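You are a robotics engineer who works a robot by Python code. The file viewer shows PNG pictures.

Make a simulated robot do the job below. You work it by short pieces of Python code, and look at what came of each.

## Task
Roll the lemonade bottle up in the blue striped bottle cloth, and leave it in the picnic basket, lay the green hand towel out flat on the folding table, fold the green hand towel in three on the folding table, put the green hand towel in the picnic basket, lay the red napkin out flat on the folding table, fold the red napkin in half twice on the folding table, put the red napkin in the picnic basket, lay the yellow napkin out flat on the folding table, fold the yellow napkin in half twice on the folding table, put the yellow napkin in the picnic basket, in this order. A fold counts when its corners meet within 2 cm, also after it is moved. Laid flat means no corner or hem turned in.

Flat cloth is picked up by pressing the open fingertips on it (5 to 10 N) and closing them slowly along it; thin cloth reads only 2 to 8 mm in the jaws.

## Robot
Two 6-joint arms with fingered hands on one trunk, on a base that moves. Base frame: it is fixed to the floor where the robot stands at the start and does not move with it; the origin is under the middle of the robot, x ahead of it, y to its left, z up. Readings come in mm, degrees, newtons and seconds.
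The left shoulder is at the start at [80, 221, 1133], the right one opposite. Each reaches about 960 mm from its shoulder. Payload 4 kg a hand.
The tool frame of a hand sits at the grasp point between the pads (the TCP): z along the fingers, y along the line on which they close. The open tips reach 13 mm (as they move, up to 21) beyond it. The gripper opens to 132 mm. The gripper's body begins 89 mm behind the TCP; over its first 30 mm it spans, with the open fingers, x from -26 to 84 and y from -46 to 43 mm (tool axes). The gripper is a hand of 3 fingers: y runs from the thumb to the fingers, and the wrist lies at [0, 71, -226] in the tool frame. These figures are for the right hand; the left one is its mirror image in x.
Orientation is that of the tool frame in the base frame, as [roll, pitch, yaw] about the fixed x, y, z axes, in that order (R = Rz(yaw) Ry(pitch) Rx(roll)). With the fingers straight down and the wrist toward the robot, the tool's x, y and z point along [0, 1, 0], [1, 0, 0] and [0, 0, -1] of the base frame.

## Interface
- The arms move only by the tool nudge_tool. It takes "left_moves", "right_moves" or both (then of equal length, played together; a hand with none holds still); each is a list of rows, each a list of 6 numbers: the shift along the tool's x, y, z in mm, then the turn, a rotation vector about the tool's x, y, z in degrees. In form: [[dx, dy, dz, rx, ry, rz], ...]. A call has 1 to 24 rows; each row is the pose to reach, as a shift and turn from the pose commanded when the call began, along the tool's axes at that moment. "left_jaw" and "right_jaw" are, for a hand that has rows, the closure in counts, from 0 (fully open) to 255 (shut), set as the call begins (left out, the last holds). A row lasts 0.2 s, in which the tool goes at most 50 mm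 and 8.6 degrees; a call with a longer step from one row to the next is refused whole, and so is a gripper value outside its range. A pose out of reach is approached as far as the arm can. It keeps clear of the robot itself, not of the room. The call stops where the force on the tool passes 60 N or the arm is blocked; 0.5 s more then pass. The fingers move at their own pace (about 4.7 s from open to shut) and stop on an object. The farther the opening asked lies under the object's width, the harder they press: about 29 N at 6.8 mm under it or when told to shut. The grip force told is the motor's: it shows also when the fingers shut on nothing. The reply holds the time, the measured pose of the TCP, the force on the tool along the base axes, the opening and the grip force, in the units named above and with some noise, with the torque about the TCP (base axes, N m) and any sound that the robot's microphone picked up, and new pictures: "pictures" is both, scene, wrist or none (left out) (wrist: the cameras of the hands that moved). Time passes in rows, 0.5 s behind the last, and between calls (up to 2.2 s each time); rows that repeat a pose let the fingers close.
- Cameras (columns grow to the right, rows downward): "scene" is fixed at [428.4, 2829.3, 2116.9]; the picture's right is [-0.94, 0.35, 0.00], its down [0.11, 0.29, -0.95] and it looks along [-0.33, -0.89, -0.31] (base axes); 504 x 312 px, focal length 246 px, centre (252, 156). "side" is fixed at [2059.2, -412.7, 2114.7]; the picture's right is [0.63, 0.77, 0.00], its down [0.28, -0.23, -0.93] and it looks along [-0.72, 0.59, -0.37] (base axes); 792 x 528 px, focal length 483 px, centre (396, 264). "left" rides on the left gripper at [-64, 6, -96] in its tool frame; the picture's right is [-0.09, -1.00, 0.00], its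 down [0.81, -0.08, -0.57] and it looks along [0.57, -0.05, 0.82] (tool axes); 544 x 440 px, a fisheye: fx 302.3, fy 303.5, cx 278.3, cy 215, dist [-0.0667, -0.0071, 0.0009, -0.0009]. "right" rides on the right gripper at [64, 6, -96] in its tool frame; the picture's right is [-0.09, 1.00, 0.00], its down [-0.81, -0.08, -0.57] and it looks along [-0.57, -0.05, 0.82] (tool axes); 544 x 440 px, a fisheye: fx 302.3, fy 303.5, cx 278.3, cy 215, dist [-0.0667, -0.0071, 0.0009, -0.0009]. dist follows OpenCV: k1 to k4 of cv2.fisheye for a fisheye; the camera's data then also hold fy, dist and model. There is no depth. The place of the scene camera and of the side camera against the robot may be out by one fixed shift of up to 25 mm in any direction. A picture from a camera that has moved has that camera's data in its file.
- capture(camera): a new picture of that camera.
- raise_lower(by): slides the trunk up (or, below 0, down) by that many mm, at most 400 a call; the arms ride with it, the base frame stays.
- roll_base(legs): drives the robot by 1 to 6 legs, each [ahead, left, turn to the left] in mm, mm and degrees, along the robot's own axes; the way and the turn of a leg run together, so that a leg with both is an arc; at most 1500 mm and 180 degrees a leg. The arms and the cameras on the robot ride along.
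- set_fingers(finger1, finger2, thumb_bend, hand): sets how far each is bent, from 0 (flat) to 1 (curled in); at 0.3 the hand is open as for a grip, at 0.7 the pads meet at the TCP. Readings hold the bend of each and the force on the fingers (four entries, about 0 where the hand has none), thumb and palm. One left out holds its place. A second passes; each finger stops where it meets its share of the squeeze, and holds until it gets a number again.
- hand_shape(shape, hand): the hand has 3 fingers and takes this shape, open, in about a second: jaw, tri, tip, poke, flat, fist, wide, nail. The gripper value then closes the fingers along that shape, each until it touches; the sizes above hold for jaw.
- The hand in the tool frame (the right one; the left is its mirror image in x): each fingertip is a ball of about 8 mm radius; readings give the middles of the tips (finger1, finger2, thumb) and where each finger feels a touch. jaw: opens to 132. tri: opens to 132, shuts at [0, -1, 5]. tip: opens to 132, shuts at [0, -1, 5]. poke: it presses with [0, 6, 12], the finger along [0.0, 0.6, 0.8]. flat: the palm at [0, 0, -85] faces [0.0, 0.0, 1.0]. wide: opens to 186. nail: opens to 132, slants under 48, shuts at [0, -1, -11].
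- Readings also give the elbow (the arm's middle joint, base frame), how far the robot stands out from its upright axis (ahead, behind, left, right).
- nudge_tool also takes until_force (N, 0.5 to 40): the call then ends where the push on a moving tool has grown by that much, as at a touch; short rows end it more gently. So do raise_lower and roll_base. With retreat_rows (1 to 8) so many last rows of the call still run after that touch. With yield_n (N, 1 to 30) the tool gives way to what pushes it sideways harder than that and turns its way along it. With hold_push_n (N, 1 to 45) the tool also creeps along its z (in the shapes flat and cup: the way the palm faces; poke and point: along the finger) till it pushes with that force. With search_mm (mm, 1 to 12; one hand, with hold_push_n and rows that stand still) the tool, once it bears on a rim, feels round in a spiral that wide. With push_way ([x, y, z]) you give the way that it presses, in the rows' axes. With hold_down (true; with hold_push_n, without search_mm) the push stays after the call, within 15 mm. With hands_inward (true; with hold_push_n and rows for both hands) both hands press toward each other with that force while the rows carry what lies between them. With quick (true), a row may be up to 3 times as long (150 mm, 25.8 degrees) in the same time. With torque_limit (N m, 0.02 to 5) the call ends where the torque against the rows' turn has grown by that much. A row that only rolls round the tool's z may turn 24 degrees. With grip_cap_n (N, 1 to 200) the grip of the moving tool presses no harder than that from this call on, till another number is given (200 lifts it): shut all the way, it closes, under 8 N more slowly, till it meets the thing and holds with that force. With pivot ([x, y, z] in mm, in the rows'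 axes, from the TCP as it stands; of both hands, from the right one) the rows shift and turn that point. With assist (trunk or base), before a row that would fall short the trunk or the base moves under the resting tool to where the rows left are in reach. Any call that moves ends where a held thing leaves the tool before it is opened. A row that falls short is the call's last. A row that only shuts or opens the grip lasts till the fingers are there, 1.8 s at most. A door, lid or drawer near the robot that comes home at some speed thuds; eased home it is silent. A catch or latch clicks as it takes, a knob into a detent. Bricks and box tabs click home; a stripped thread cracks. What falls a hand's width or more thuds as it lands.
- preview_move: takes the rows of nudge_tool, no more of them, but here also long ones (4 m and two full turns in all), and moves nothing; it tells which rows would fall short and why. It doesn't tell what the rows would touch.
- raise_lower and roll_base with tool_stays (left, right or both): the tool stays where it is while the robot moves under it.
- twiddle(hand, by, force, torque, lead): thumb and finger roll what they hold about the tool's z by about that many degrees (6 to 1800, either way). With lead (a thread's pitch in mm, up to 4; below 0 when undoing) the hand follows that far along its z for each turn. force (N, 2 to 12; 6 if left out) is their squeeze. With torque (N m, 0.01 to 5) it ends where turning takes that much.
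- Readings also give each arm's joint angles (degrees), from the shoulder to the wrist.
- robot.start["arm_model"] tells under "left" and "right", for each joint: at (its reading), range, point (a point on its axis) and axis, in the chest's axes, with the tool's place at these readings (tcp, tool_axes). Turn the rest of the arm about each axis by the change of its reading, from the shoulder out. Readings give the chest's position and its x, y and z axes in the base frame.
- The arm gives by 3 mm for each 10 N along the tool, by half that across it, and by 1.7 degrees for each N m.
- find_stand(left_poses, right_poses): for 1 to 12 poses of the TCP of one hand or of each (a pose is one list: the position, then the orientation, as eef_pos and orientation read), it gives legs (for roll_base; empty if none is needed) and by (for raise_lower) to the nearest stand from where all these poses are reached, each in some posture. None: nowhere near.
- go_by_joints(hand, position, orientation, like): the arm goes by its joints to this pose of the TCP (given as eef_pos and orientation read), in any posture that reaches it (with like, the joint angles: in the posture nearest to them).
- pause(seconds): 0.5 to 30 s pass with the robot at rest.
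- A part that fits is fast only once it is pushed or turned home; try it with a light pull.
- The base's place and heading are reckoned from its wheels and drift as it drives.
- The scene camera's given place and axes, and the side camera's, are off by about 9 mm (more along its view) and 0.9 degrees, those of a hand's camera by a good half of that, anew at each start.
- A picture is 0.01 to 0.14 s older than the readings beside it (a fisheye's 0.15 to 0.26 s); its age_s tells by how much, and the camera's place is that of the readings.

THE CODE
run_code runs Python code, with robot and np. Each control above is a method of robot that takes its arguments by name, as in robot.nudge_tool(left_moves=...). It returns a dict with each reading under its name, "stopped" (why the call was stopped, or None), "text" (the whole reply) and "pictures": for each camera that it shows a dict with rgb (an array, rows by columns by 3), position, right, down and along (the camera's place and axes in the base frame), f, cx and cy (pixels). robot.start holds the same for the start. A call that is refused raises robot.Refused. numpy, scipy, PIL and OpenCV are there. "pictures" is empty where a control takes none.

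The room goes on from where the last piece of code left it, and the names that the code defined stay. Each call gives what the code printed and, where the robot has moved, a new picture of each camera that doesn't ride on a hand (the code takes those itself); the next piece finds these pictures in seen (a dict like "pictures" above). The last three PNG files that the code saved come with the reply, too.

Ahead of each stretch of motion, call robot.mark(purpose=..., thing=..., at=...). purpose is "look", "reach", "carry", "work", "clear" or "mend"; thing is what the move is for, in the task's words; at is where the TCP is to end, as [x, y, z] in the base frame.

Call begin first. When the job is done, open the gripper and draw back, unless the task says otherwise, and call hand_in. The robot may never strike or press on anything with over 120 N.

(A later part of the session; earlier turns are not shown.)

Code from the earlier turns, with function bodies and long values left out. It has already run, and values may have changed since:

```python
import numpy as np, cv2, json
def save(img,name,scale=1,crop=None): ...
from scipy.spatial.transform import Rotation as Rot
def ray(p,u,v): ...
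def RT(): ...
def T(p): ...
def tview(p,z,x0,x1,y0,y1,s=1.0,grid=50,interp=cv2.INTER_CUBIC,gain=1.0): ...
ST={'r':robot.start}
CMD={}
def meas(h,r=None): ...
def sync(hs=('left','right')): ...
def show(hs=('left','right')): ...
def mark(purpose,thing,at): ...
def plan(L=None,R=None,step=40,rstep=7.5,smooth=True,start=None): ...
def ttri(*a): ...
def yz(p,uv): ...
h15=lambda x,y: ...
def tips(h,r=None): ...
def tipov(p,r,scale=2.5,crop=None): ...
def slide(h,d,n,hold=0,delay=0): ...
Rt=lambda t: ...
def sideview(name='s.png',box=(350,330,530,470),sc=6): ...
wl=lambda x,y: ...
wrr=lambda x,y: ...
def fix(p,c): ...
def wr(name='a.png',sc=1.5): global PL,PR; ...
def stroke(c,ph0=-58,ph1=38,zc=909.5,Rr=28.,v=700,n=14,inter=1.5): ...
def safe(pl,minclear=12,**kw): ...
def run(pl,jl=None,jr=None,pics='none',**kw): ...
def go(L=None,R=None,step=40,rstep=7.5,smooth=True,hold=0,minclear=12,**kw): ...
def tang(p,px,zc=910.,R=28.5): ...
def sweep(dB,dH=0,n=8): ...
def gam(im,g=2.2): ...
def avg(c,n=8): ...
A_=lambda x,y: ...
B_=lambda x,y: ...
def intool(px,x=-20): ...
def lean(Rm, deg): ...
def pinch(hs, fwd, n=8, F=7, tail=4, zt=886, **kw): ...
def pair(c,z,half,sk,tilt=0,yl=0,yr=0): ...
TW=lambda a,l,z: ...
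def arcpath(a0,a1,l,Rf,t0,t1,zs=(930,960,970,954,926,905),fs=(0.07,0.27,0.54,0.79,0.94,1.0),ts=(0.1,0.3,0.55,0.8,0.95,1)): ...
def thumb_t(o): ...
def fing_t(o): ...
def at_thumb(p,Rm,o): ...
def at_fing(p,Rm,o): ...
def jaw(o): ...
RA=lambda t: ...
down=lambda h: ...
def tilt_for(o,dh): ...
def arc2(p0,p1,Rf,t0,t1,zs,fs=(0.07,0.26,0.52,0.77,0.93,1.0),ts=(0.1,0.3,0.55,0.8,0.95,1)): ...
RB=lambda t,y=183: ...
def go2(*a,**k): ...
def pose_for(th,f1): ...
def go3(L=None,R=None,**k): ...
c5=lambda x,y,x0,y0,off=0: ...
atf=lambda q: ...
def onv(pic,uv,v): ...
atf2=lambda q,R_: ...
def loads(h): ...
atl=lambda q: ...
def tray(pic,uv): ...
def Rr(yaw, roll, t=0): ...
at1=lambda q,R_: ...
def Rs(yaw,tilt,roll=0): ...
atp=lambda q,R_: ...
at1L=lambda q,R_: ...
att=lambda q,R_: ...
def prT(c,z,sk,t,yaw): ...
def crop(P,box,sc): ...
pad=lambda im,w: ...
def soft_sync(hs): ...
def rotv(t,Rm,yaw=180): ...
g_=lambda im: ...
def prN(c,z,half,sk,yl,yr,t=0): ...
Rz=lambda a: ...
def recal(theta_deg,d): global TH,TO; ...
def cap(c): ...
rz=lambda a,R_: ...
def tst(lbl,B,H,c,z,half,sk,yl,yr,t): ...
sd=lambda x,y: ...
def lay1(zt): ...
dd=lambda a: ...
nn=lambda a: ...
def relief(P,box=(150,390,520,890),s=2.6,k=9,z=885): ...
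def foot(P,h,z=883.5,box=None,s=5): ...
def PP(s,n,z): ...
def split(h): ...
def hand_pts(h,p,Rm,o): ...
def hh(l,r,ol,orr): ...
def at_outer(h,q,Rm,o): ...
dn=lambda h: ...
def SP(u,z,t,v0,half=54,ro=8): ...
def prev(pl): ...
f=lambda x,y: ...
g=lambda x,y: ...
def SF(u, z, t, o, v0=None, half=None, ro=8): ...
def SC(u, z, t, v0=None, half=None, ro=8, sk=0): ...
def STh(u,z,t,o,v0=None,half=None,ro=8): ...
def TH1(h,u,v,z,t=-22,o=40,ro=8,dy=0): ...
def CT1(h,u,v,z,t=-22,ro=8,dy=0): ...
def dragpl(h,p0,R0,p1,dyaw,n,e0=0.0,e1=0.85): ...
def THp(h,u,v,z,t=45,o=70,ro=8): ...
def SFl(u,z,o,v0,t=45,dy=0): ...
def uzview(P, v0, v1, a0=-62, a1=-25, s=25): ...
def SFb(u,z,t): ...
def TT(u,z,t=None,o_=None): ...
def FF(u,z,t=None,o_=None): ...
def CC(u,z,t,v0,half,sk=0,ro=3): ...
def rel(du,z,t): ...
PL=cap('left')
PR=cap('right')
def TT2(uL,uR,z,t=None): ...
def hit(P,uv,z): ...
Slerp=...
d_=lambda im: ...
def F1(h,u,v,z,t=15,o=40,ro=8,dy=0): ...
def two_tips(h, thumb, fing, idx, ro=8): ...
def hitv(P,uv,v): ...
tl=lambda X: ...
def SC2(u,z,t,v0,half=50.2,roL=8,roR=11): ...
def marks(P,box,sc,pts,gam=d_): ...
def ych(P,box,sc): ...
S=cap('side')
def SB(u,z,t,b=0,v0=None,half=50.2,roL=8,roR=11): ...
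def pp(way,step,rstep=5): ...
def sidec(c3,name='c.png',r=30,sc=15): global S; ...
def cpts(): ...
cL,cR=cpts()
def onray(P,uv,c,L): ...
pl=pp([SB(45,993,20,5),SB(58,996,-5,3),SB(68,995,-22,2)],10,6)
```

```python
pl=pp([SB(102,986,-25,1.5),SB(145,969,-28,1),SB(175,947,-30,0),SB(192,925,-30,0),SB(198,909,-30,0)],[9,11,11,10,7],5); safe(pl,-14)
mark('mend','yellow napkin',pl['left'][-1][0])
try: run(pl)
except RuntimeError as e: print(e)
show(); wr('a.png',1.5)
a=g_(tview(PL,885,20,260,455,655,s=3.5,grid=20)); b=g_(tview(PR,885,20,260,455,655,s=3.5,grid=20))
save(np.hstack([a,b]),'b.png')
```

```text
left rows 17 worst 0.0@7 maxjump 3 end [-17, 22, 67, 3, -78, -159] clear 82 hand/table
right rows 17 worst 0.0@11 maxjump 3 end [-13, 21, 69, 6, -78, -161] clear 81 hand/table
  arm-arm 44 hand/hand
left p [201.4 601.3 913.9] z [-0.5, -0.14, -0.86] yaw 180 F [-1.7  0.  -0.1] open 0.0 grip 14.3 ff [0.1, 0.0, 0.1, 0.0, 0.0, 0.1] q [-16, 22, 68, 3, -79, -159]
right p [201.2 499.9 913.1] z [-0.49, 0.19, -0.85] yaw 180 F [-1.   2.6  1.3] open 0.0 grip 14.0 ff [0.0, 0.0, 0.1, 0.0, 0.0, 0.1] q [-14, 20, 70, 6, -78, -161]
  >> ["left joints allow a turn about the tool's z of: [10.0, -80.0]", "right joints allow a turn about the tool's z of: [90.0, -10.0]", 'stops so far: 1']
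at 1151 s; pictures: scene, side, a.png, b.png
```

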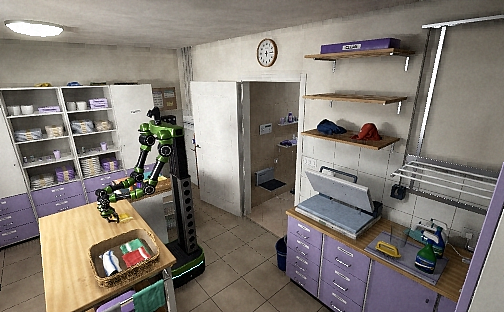

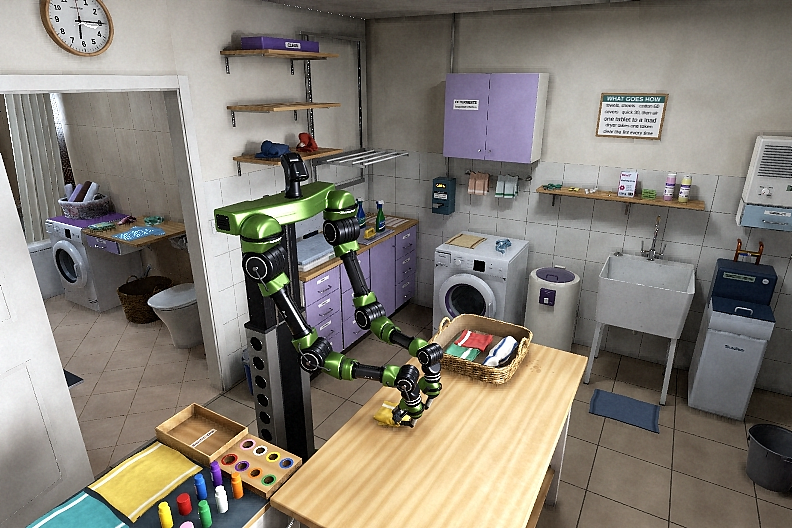

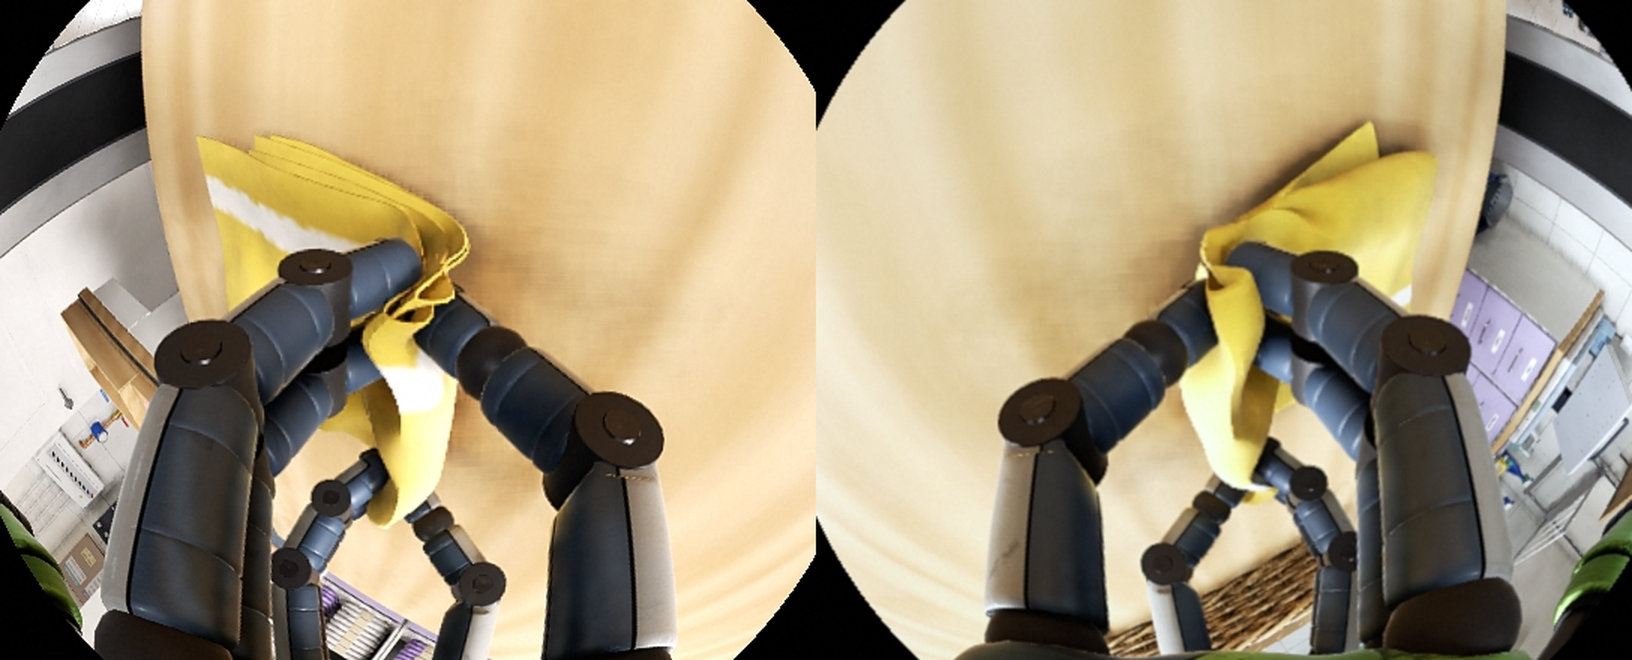

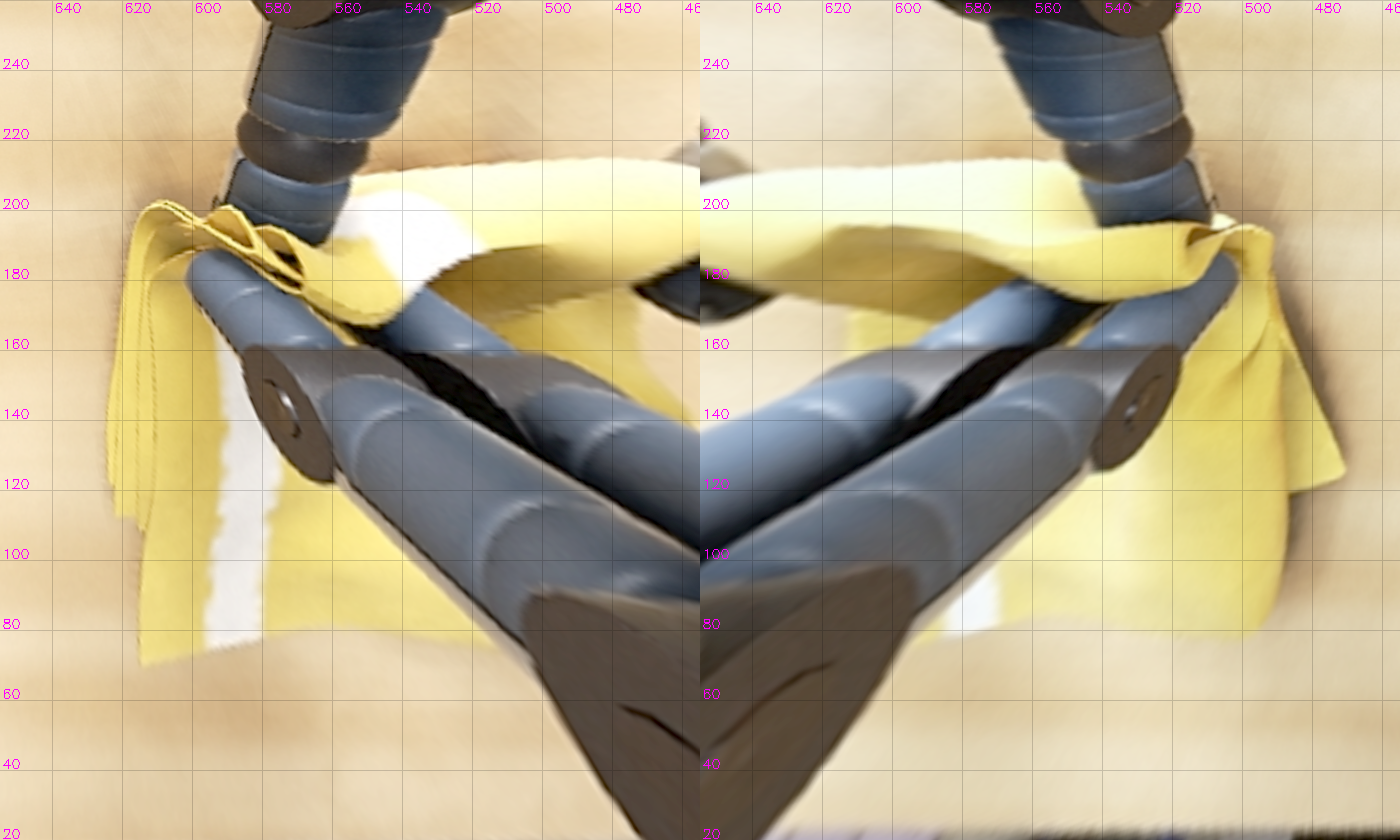

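```python
def lerp(A,B,n):
    sl=Slerp([0,1],Rot.from_matrix([A[1],B[1]])); return [(A[0]+(B[0]-A[0])*(i+1)/n,sl((i+1)/n).as_matrix()) for i in range(n)]
pl={}
for h,v,ro in (('left',600.7,8),('right',500.3,11)):
    a=TH1(h,198+27,v,902,-29,40,ro); b=TH1(h,198+56,v,904,-24,40,ro); c=TH1(h,198+58,v,945,-10,40,ro)
    pl[h]=lerp(CMD[h],a,7)+lerp(a,b,4)+lerp(b,c,3)
safe(pl,-14)
mark('clear','yellow napkin',pl['left'][-1][0])
try: run(pl,jl=jaw(40),jr=jaw(40))
except RuntimeError as e: print(e)
show(); wr('a.png',1.5)
a=g_(tview(PL,885,20,260,455,655,s=3.5,grid=20)); b=g_(tview(PR,885,20,260,455,655,s=3.5,grid=20))
save(np.hstack([a,b]),'b.png')
```

```text
left rows 14 worst 0.0@12 maxjump 7 end [-18, 13, 88, -4, -70, -158] clear 83 hand/table
right rows 14 worst 0.0@13 maxjump 7 end [-15, 12, 89, 1, -69, -160] clear 82 hand/table
  arm-arm 44 hand/hand
left p [228.3 601.3 954.7] z [-0.17, -0.14, -0.98] yaw -180 F [-0.4  1.   0. ] open 41.9 grip 0.0 ff [0.0, 0.1, 0.0, 0.0, 0.0, 0.0] q [-18, 13, 88, -4, -70, -158]
right p [229.1 499.5 954.6] z [-0.17, 0.19, -0.97] yaw -180 F [ 0.1 -0.4 -0.2] open 40.1 grip 0.0 ff [0.0, 0.0, 0.0, 0.0, 0.1, 0.0] q [-15, 12, 90, 1, -70, -160]
  >> ["left joints allow a turn about the tool's z of: [10.0, -90.0]", "right joints allow a turn about the tool's z of: [90.0, -10.0]", 'stops so far: 1']
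at 1155 s; pictures: scene, side, a.png, b.png
```

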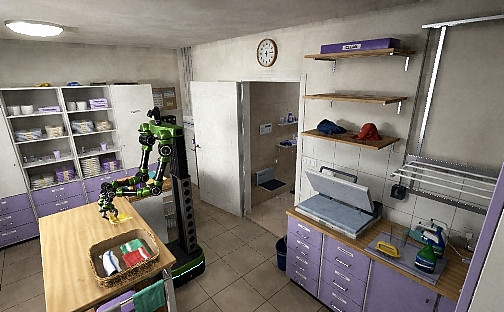

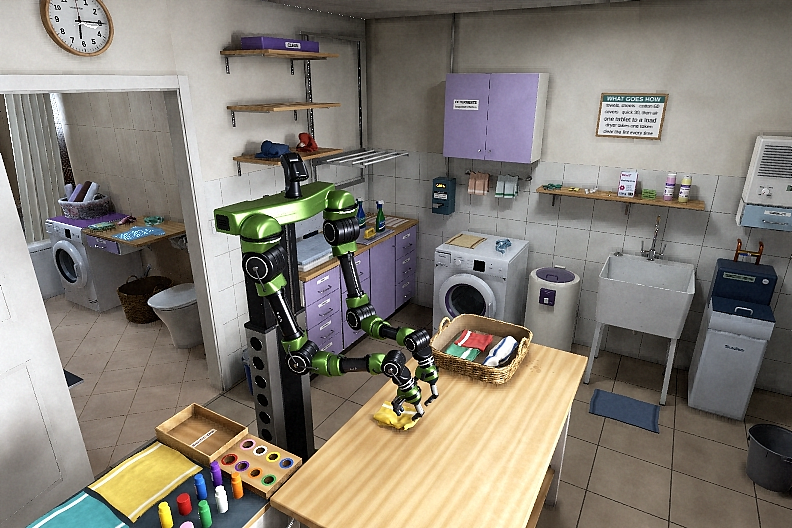

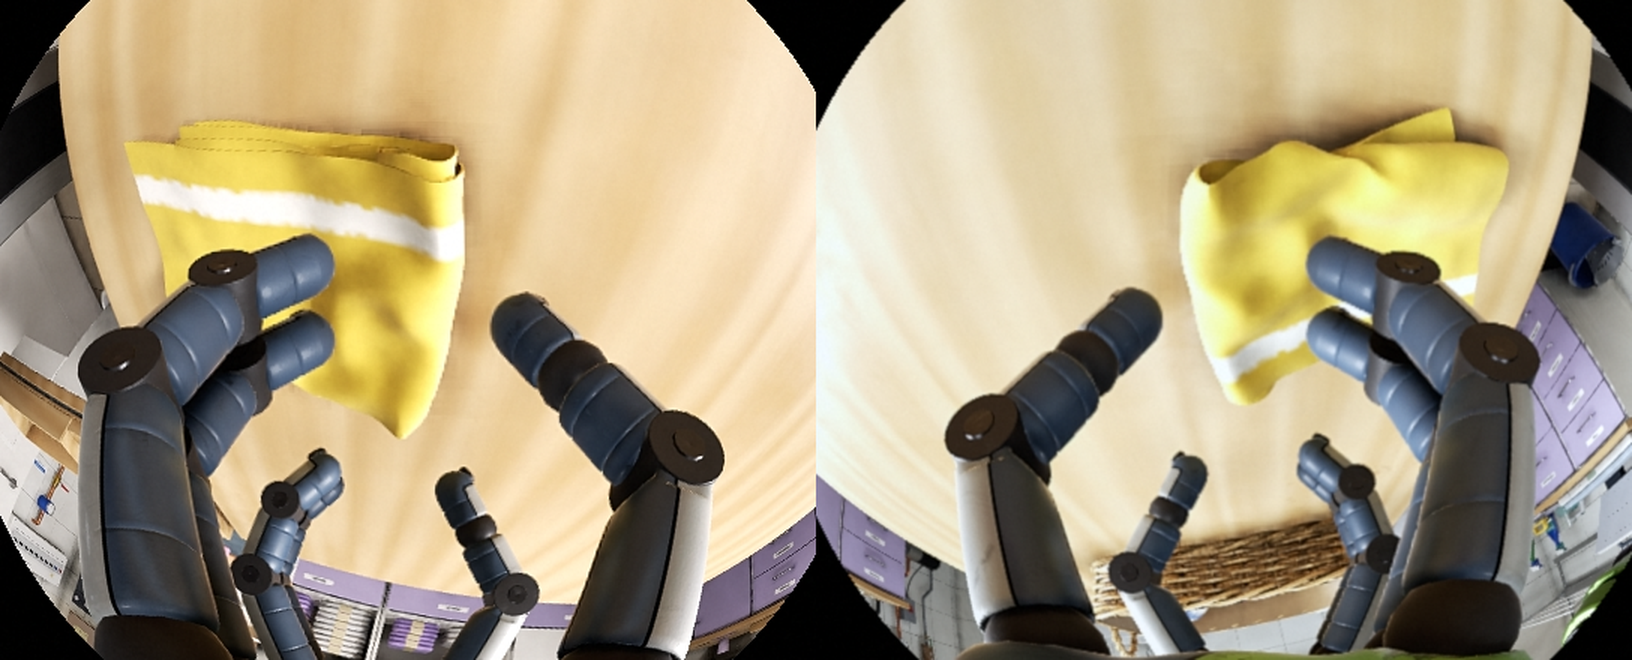

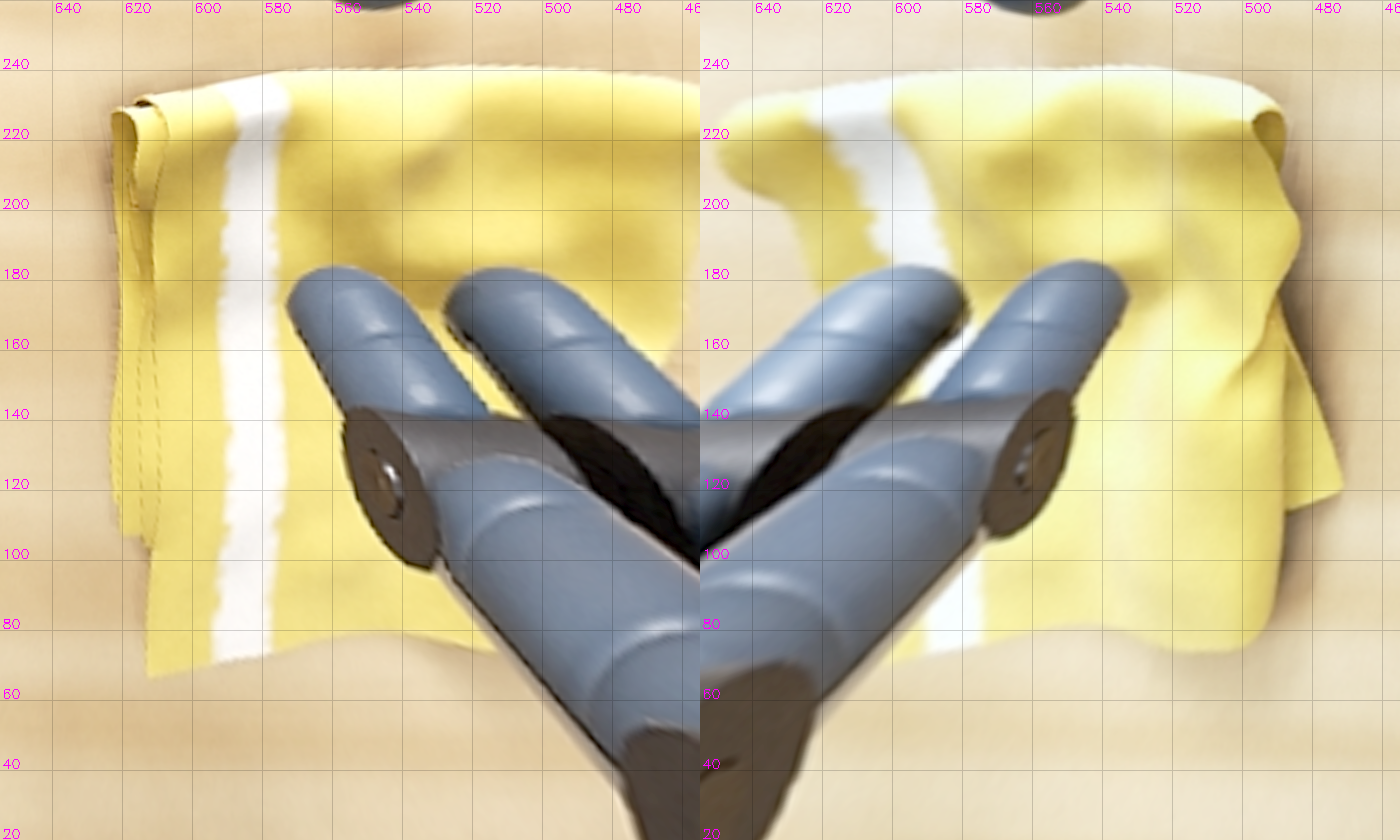

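```python
Lw=[F1('left',120,604,965,10,60,8),F1('left',62,603,925,28,60,8)]
Rw=[F1('right',115,490,965,10,60,8),F1('right',45,490,925,28,60,8)]
pl=plan(Lw,Rw,[28,20],6); safe(pl,-14)
mark('mend','yellow napkin',pl['left'][-1][0])
run(pl,jl=jaw(60),jr=jaw(60)); show(); wr('a.png',1.5)
a=g_(tview(PL,885,20,260,455,655,s=3.5,grid=20)); b=g_(tview(PR,885,20,260,455,655,s=3.5,grid=20))
save(np.hstack([a,b]),'b.png'); sidec((150,550,890),r=32,sc=14)
```

```text
left rows 8 worst 0.0@1 maxjump 13 end [-40, -24, 113, -56, -39, -110] clear 118 hand/table
right rows 8 worst 0.0@3 maxjump 16 end [-38, -28, 115, -56, -36, -109] clear 118 hand/table
  arm-arm 48 hand/hand
left p [ 92.4 603.2 947.3] z [0.47, -0.14, -0.87] yaw 180 F [1.3 0.4 0.9] open 60.0 grip 0.1 ff [0.0, 0.0, 0.0, 0.0, 0.0, 0.0] q [-41, -24, 113, -56, -39, -109]
right p [ 76.3 489.7 947. ] z [0.47, 0.14, -0.87] yaw -180 F [ 0.7 -1.  -1.5] open 59.8 grip 0.1 ff [0.1, 0.0, 0.1, 0.1, 0.0, 0.0] q [-38, -28, 115, -56, -36, -109]
  >> ["left joints allow a turn about the tool's z of: [20.0, -310.0]", "right joints allow a turn about the tool's z of: [320.0, -10.0]", 'stops so far: 1']
at 1158 s; pictures: scene, side, a.png, b.png, c.png
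```

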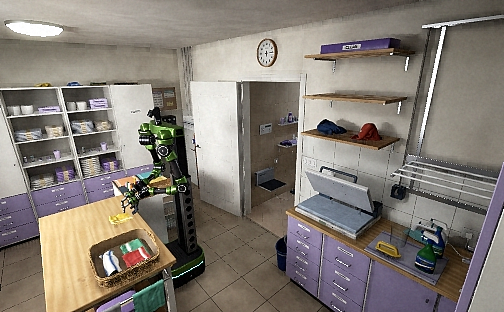

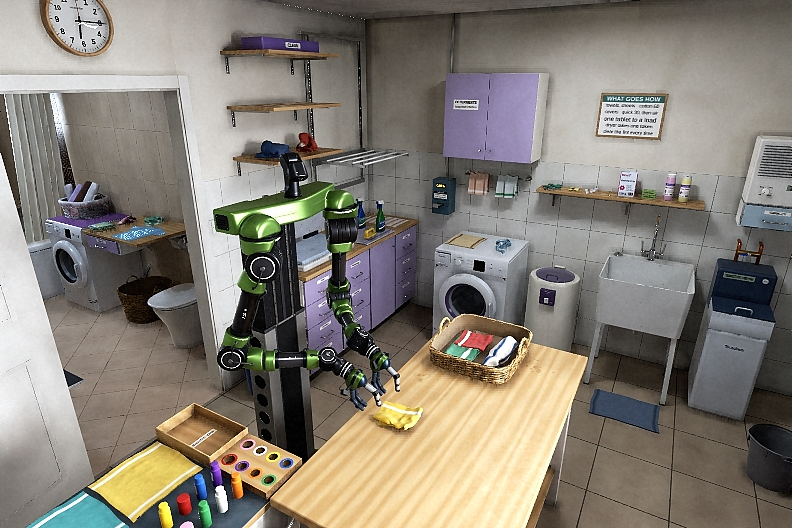

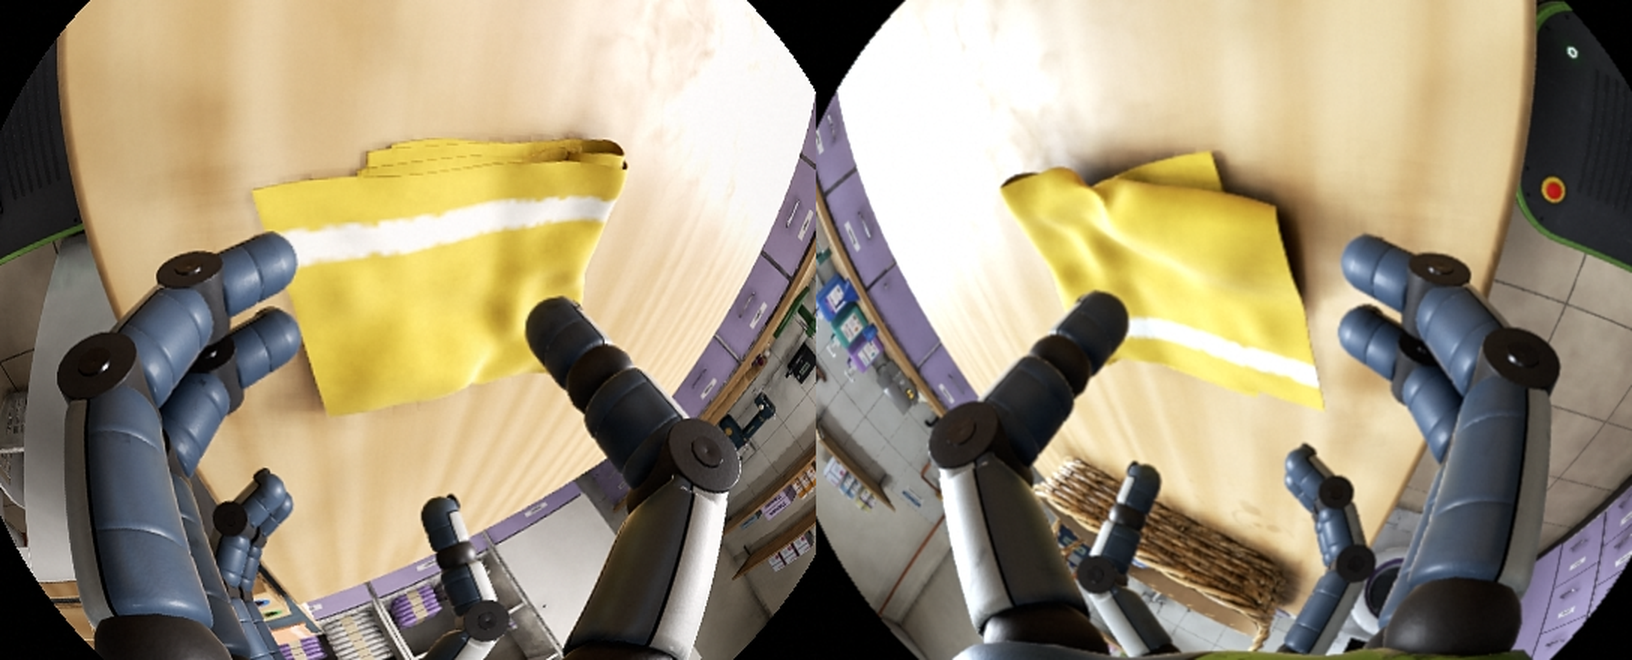

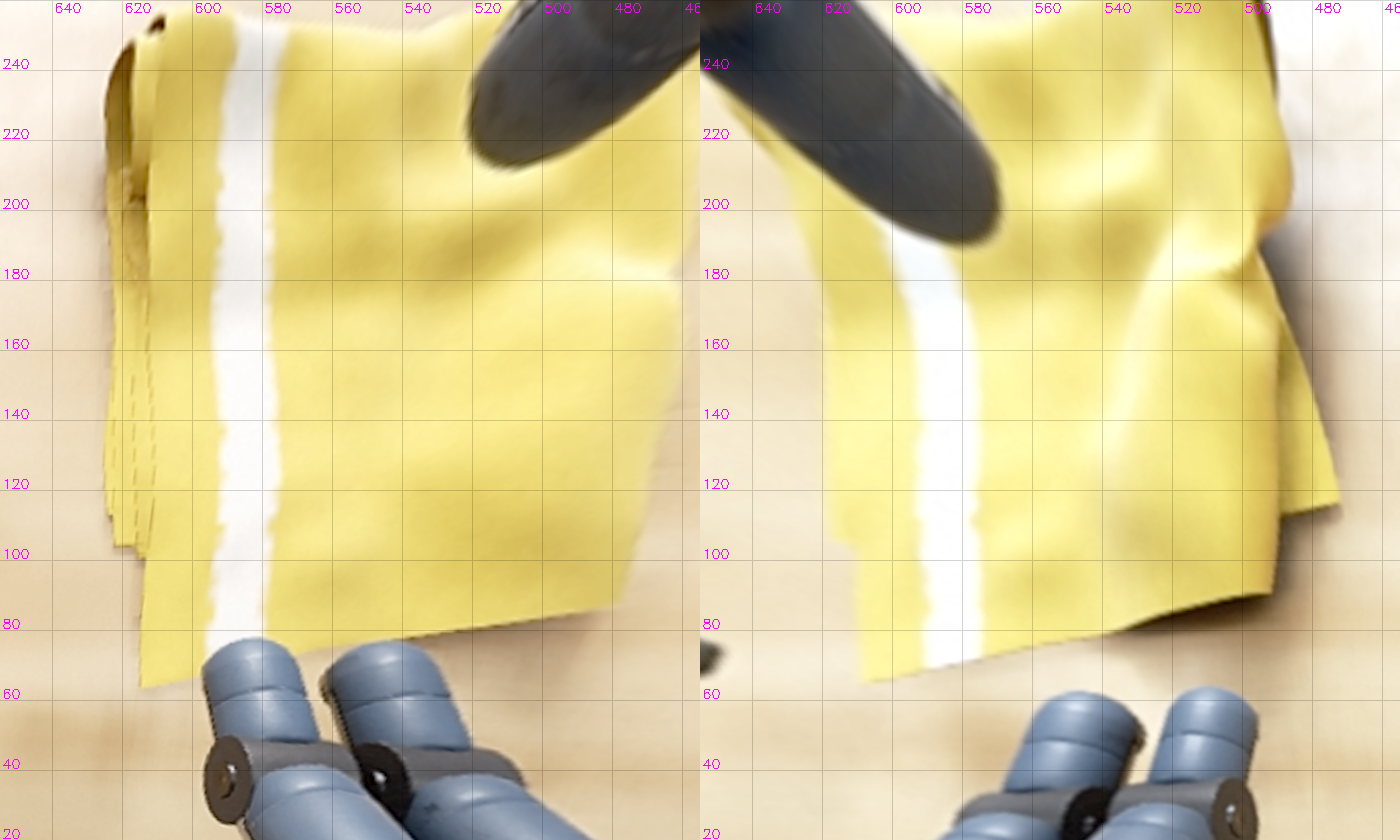

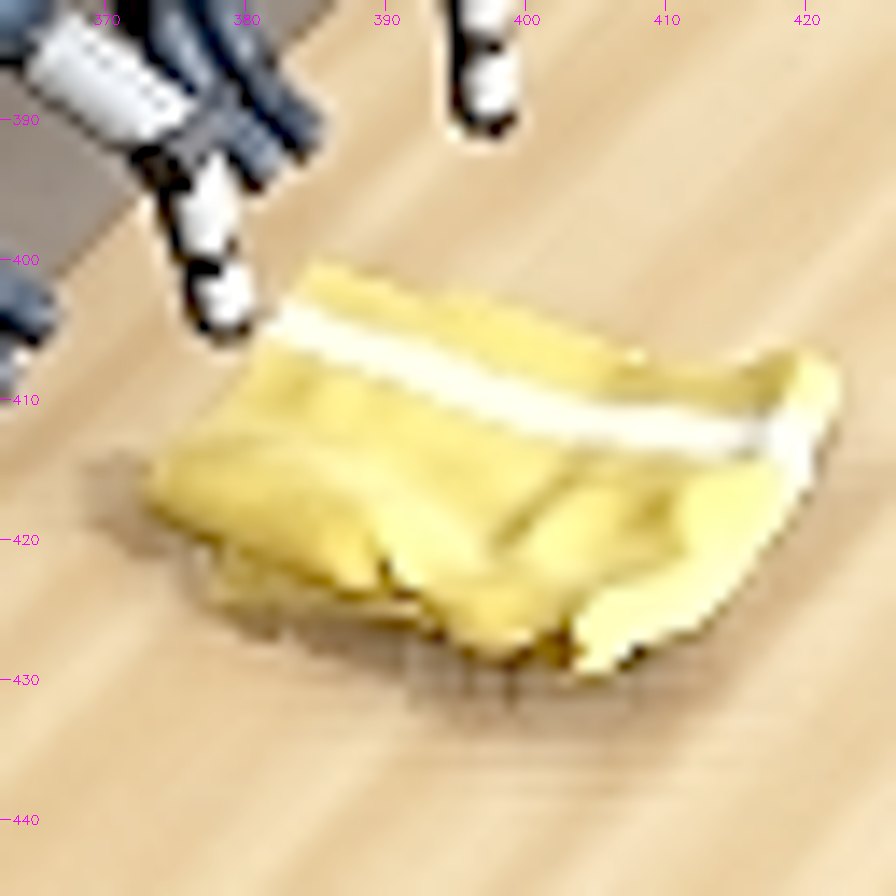

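```python
print('L1 fold end',ttri((PL,f(329,415)),(PR,g(1276,206))),'hem',ttri((PL,f(252,189)),(PR,g(1325,409))))
def FO(h,u,v,z,t=28,o=60,ro=8,dy=0,idx=0):   # pose by one fingertip (0 outer, 1 inner)
    Rm=Rz(np.radians(dy))@rotv(t,Rr(180,-ro if h=='left' else ro)); sx=(1 if h=='right' else -1)*(1 if idx==0 else -1)
    return (np.array([u,v,z],float)-Rm@[sx*11.8,o/2+8,5],Rm)
b0=split('left'); print(b0, ST['r']['left_contact_force'])
pl={'left':lerp(CMD['left'],FO('left',70,606,897),3)+[FO('left',70,606,z) for z in (892,889.3,888.3,888.3)]}
safe(pl,-14)
mark('mend','yellow napkin',pl['left'][-1][0])
run(pl); show(('left',)); print(tips('left').round(1),split('left')); wr('a.png',1.5)
save(foot(PL,'left',883,(45,145,560,640),s=7),'b.png')
```

```text
L1 fold end (array([ 86.7, 488. , 891.1]), array([0.9, 0.9])) hem (array([ 64.9, 613. , 880.7]), array([0.7, 0.7]))
{'N': 0.2, 'Nf': 3.9, 'Nt': -3.6, 'Mt': [-0.266, 0.022, -0.003], 'Ft': [-0.4, -1.6, -0.2]} [1.0, 0.9, 0.9]
left rows 7 worst 0.0@4 maxjump 2 end [-40, -21, 105, -62, -36, -102] clear 82 hand/table
  arm-arm 45 hand/hand
left p [100.1 594.9 912.7] z [0.47, -0.14, -0.87] yaw 180 F [1.7 0.  1.1] open 60.0 grip 0.0 ff [0.0, 0.0, 0.0, 0.0, 0.0, 0.0] q [-41, -21, 105, -62, -36, -102]
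  >> ["left joints allow a turn about the tool's z of: [20.0, -310.0]", 'stops so far: 1']
[[ 69.9 606.6 888.8]
 [ 69.  581.7 891.4]
 [136.1 594.4 927.9]] {'N': 0.2, 'Nf': 4.7, 'Nt': -4.5, 'Mt': [-0.322, -0.005, -0.03], 'Ft': [-0.0, -2.0, -0.2]}
at 1160 s; pictures: scene, side, a.png, b.png
```

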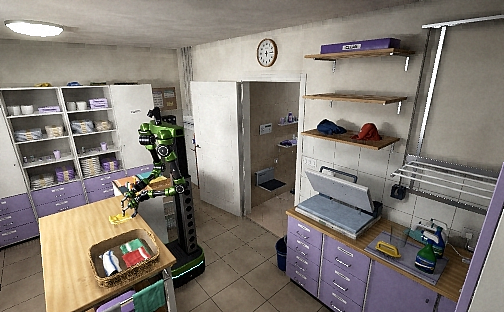

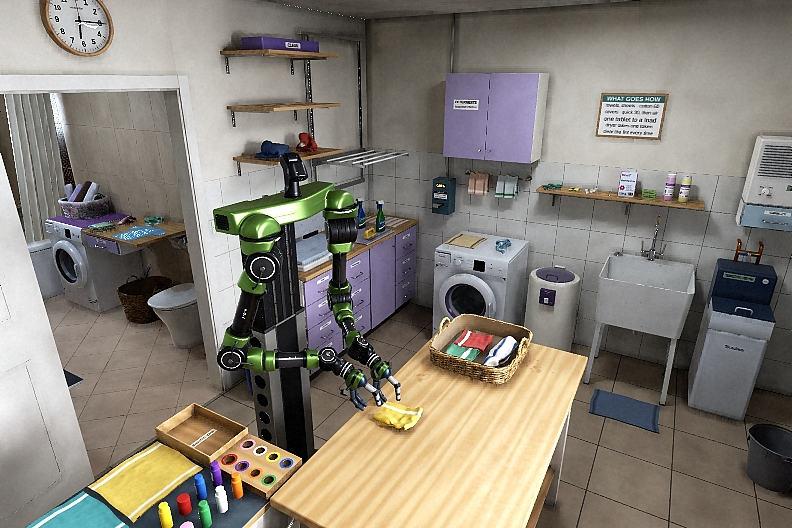

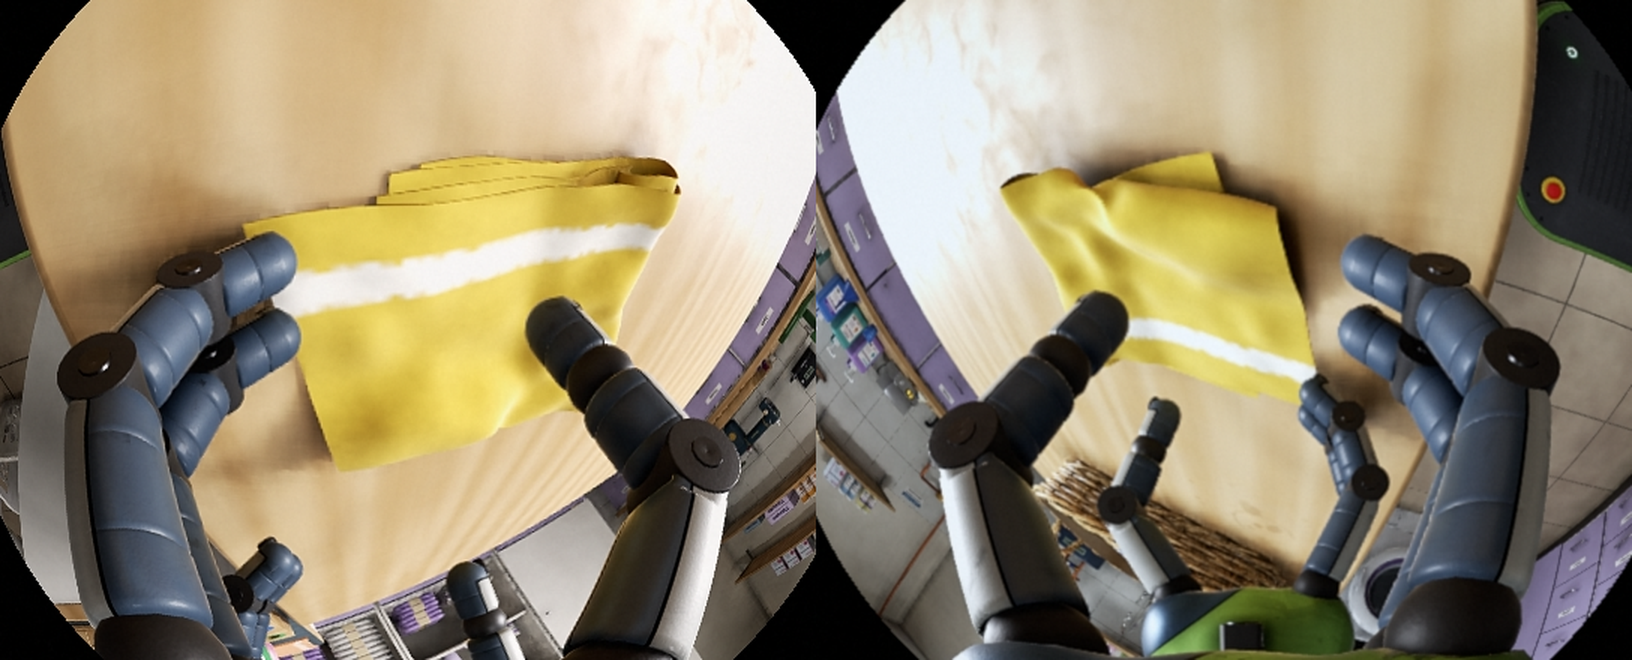

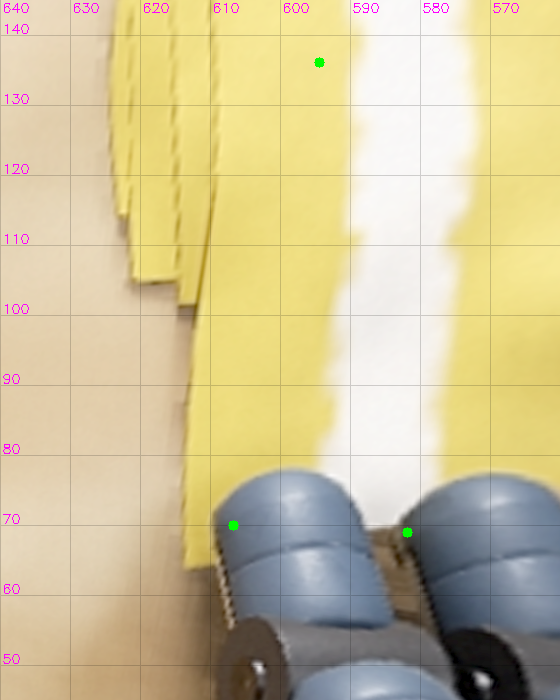

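```python
pl={'left':slide('left',(33,4,0),7,hold=1,delay=5)}
mark('mend','yellow napkin',pl['left'][-1][0])
try: run(pl,hold_push_n=3.8,push_way=dn('left'))
except RuntimeError as e: print(e)
soft_sync(['left']); show(('left',)); print(tips('left').round(1),split('left')); wr('a.png',1.5)
a=g_(tview(PL,884,40,260,455,655,s=3.5,grid=20)); b=g_(tview(PR,885,40,260,455,655,s=3.5,grid=20))
save(np.hstack([a,b]),'b.png')
```

```text
left p [133.4 598.5 913.1] z [0.46, -0.13, -0.88] yaw 180 F [-0.1  0.1  4. ] open 60.2 grip 0.1 ff [0.1, 0.1, 0.0, 0.0, 0.1, 0.0] q [-35, -18, 102, -57, -32, -109]
  >> ["left joints allow a turn about the tool's z of: [10.0, -320.0]", 'stops so far: 1']
[[102.4 610.  889.7]
 [102.2 585.2 891.8]
 [169.4 597.9 928.3]] {'N': 3.5, 'Nf': 6.1, 'Nt': -2.6, 'Mt': [-0.308, -0.009, -0.003], 'Ft': [0.3, -1.8, -3.5]}
at 1163 s; pictures: scene, side, a.png, b.png
```

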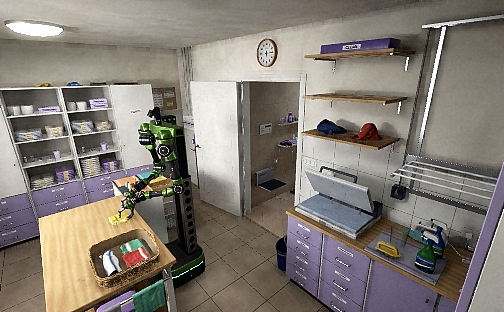

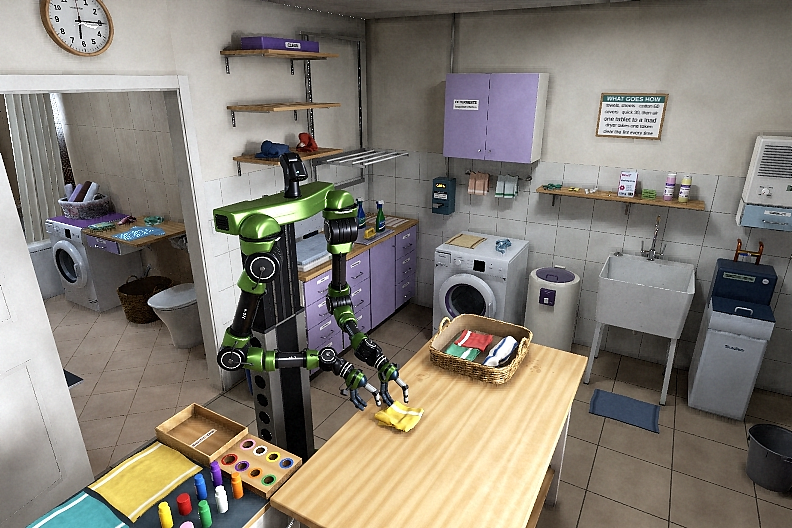

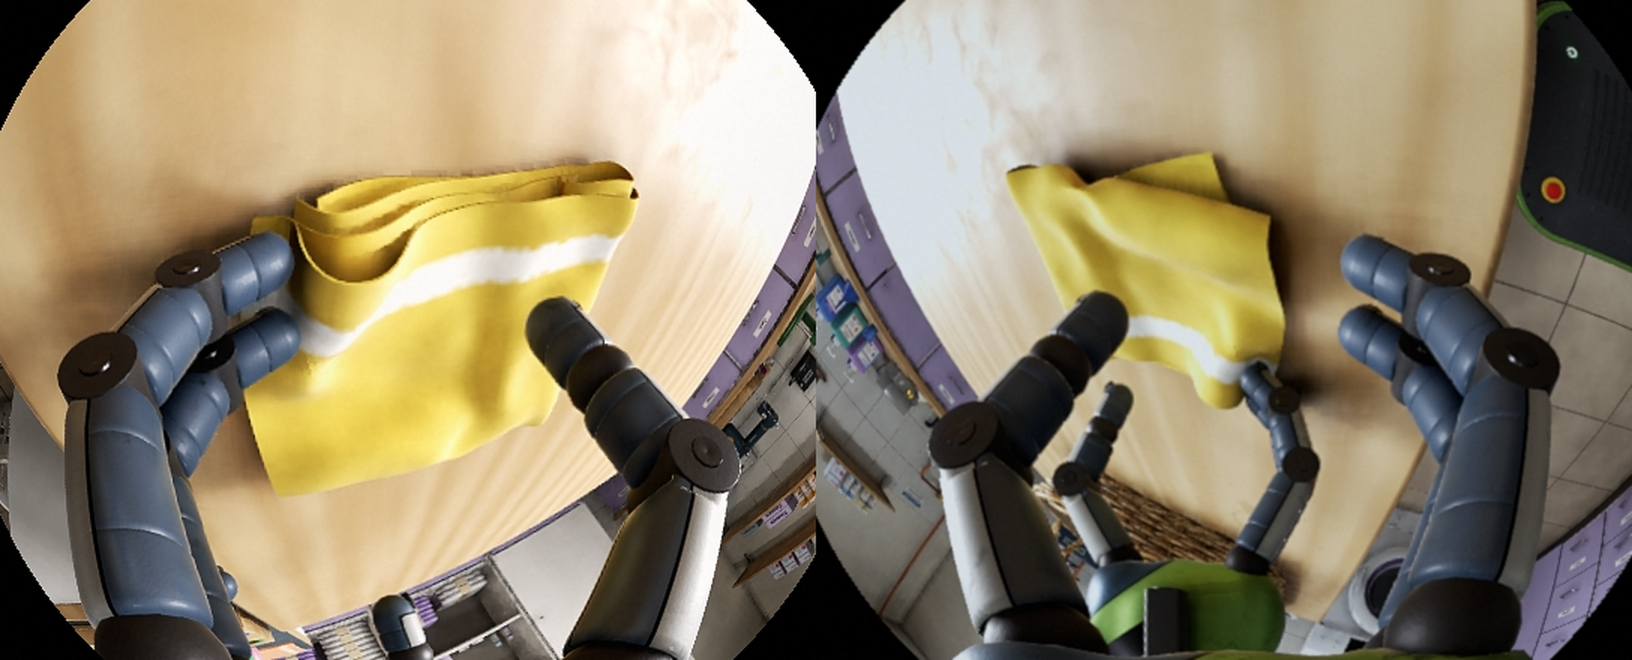

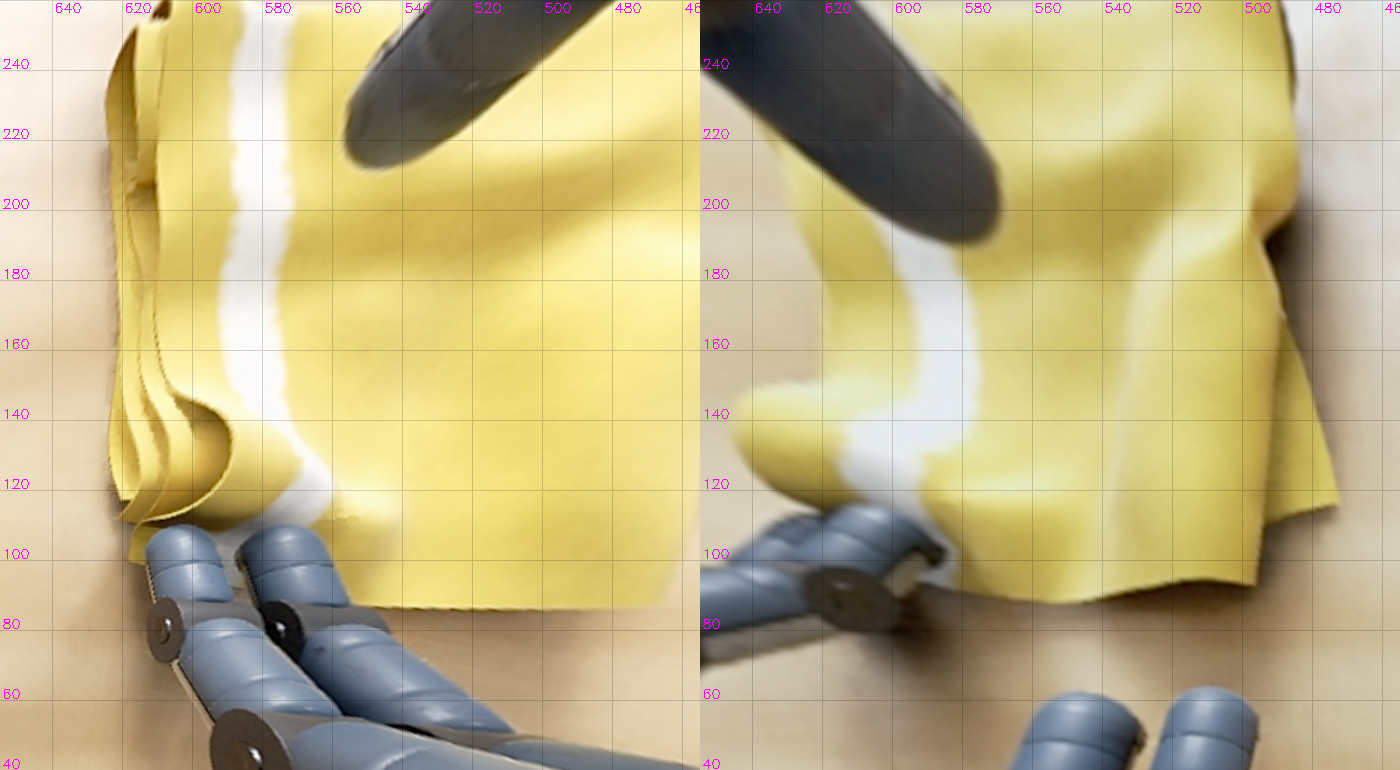

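```python
pl={'left':slide('left',(-35,-3,0),6,hold=0)}
mark('mend','yellow napkin',pl['left'][-1][0])
try: run(pl,hold_push_n=3.8,push_way=dn('left'))
except RuntimeError as e: print(e)
sync(['left'])
V0=551.; HF=52.7; o=78; RO=8
p,Rm=CMD['left']
Lw=[(p+[0,0,16],Rm),TT(128,935,0)[0],TT(132,900,-12)[0]]
Rw=[TT(125,962,18)[1],TT(138,935,0)[1],TT(141,906,-12)[1]]
pl=plan(Lw,Rw,[8,14,12],7); safe(pl,-14)
for p,Rm in pl['left']: print((p+Rm@[-11.8,47,5]).round(0),(p+Rm@[0,-48,4]).round(0))
wr('a.png',1.5)
```

```text
left rows 9 worst 0.0@8 maxjump 12 end [-25, -6, 104, -6, -70, -151] clear 91 hand/table
right rows 9 worst 0.0@8 maxjump 12 end [-22, -6, 104, -5, -70, -154] clear 101 hand/table
  arm-arm 36 hand/hand
[ 60. 606. 892.] [143. 595. 939.]
[ 60. 606. 899.] [143. 595. 946.]
[ 56. 607. 906.] [143. 595. 946.]
[ 49. 609. 915.] [139. 598. 944.]
[ 41. 612. 922.] [134. 601. 942.]
[ 35. 615. 929.] [130. 603. 938.]
[ 33. 615. 933.] [128. 604. 932.]
[ 35. 615. 928.] [130. 604. 919.]
[ 39. 615. 917.] [132. 604. 900.]
at 1165 s; pictures: scene, side, a.png
```

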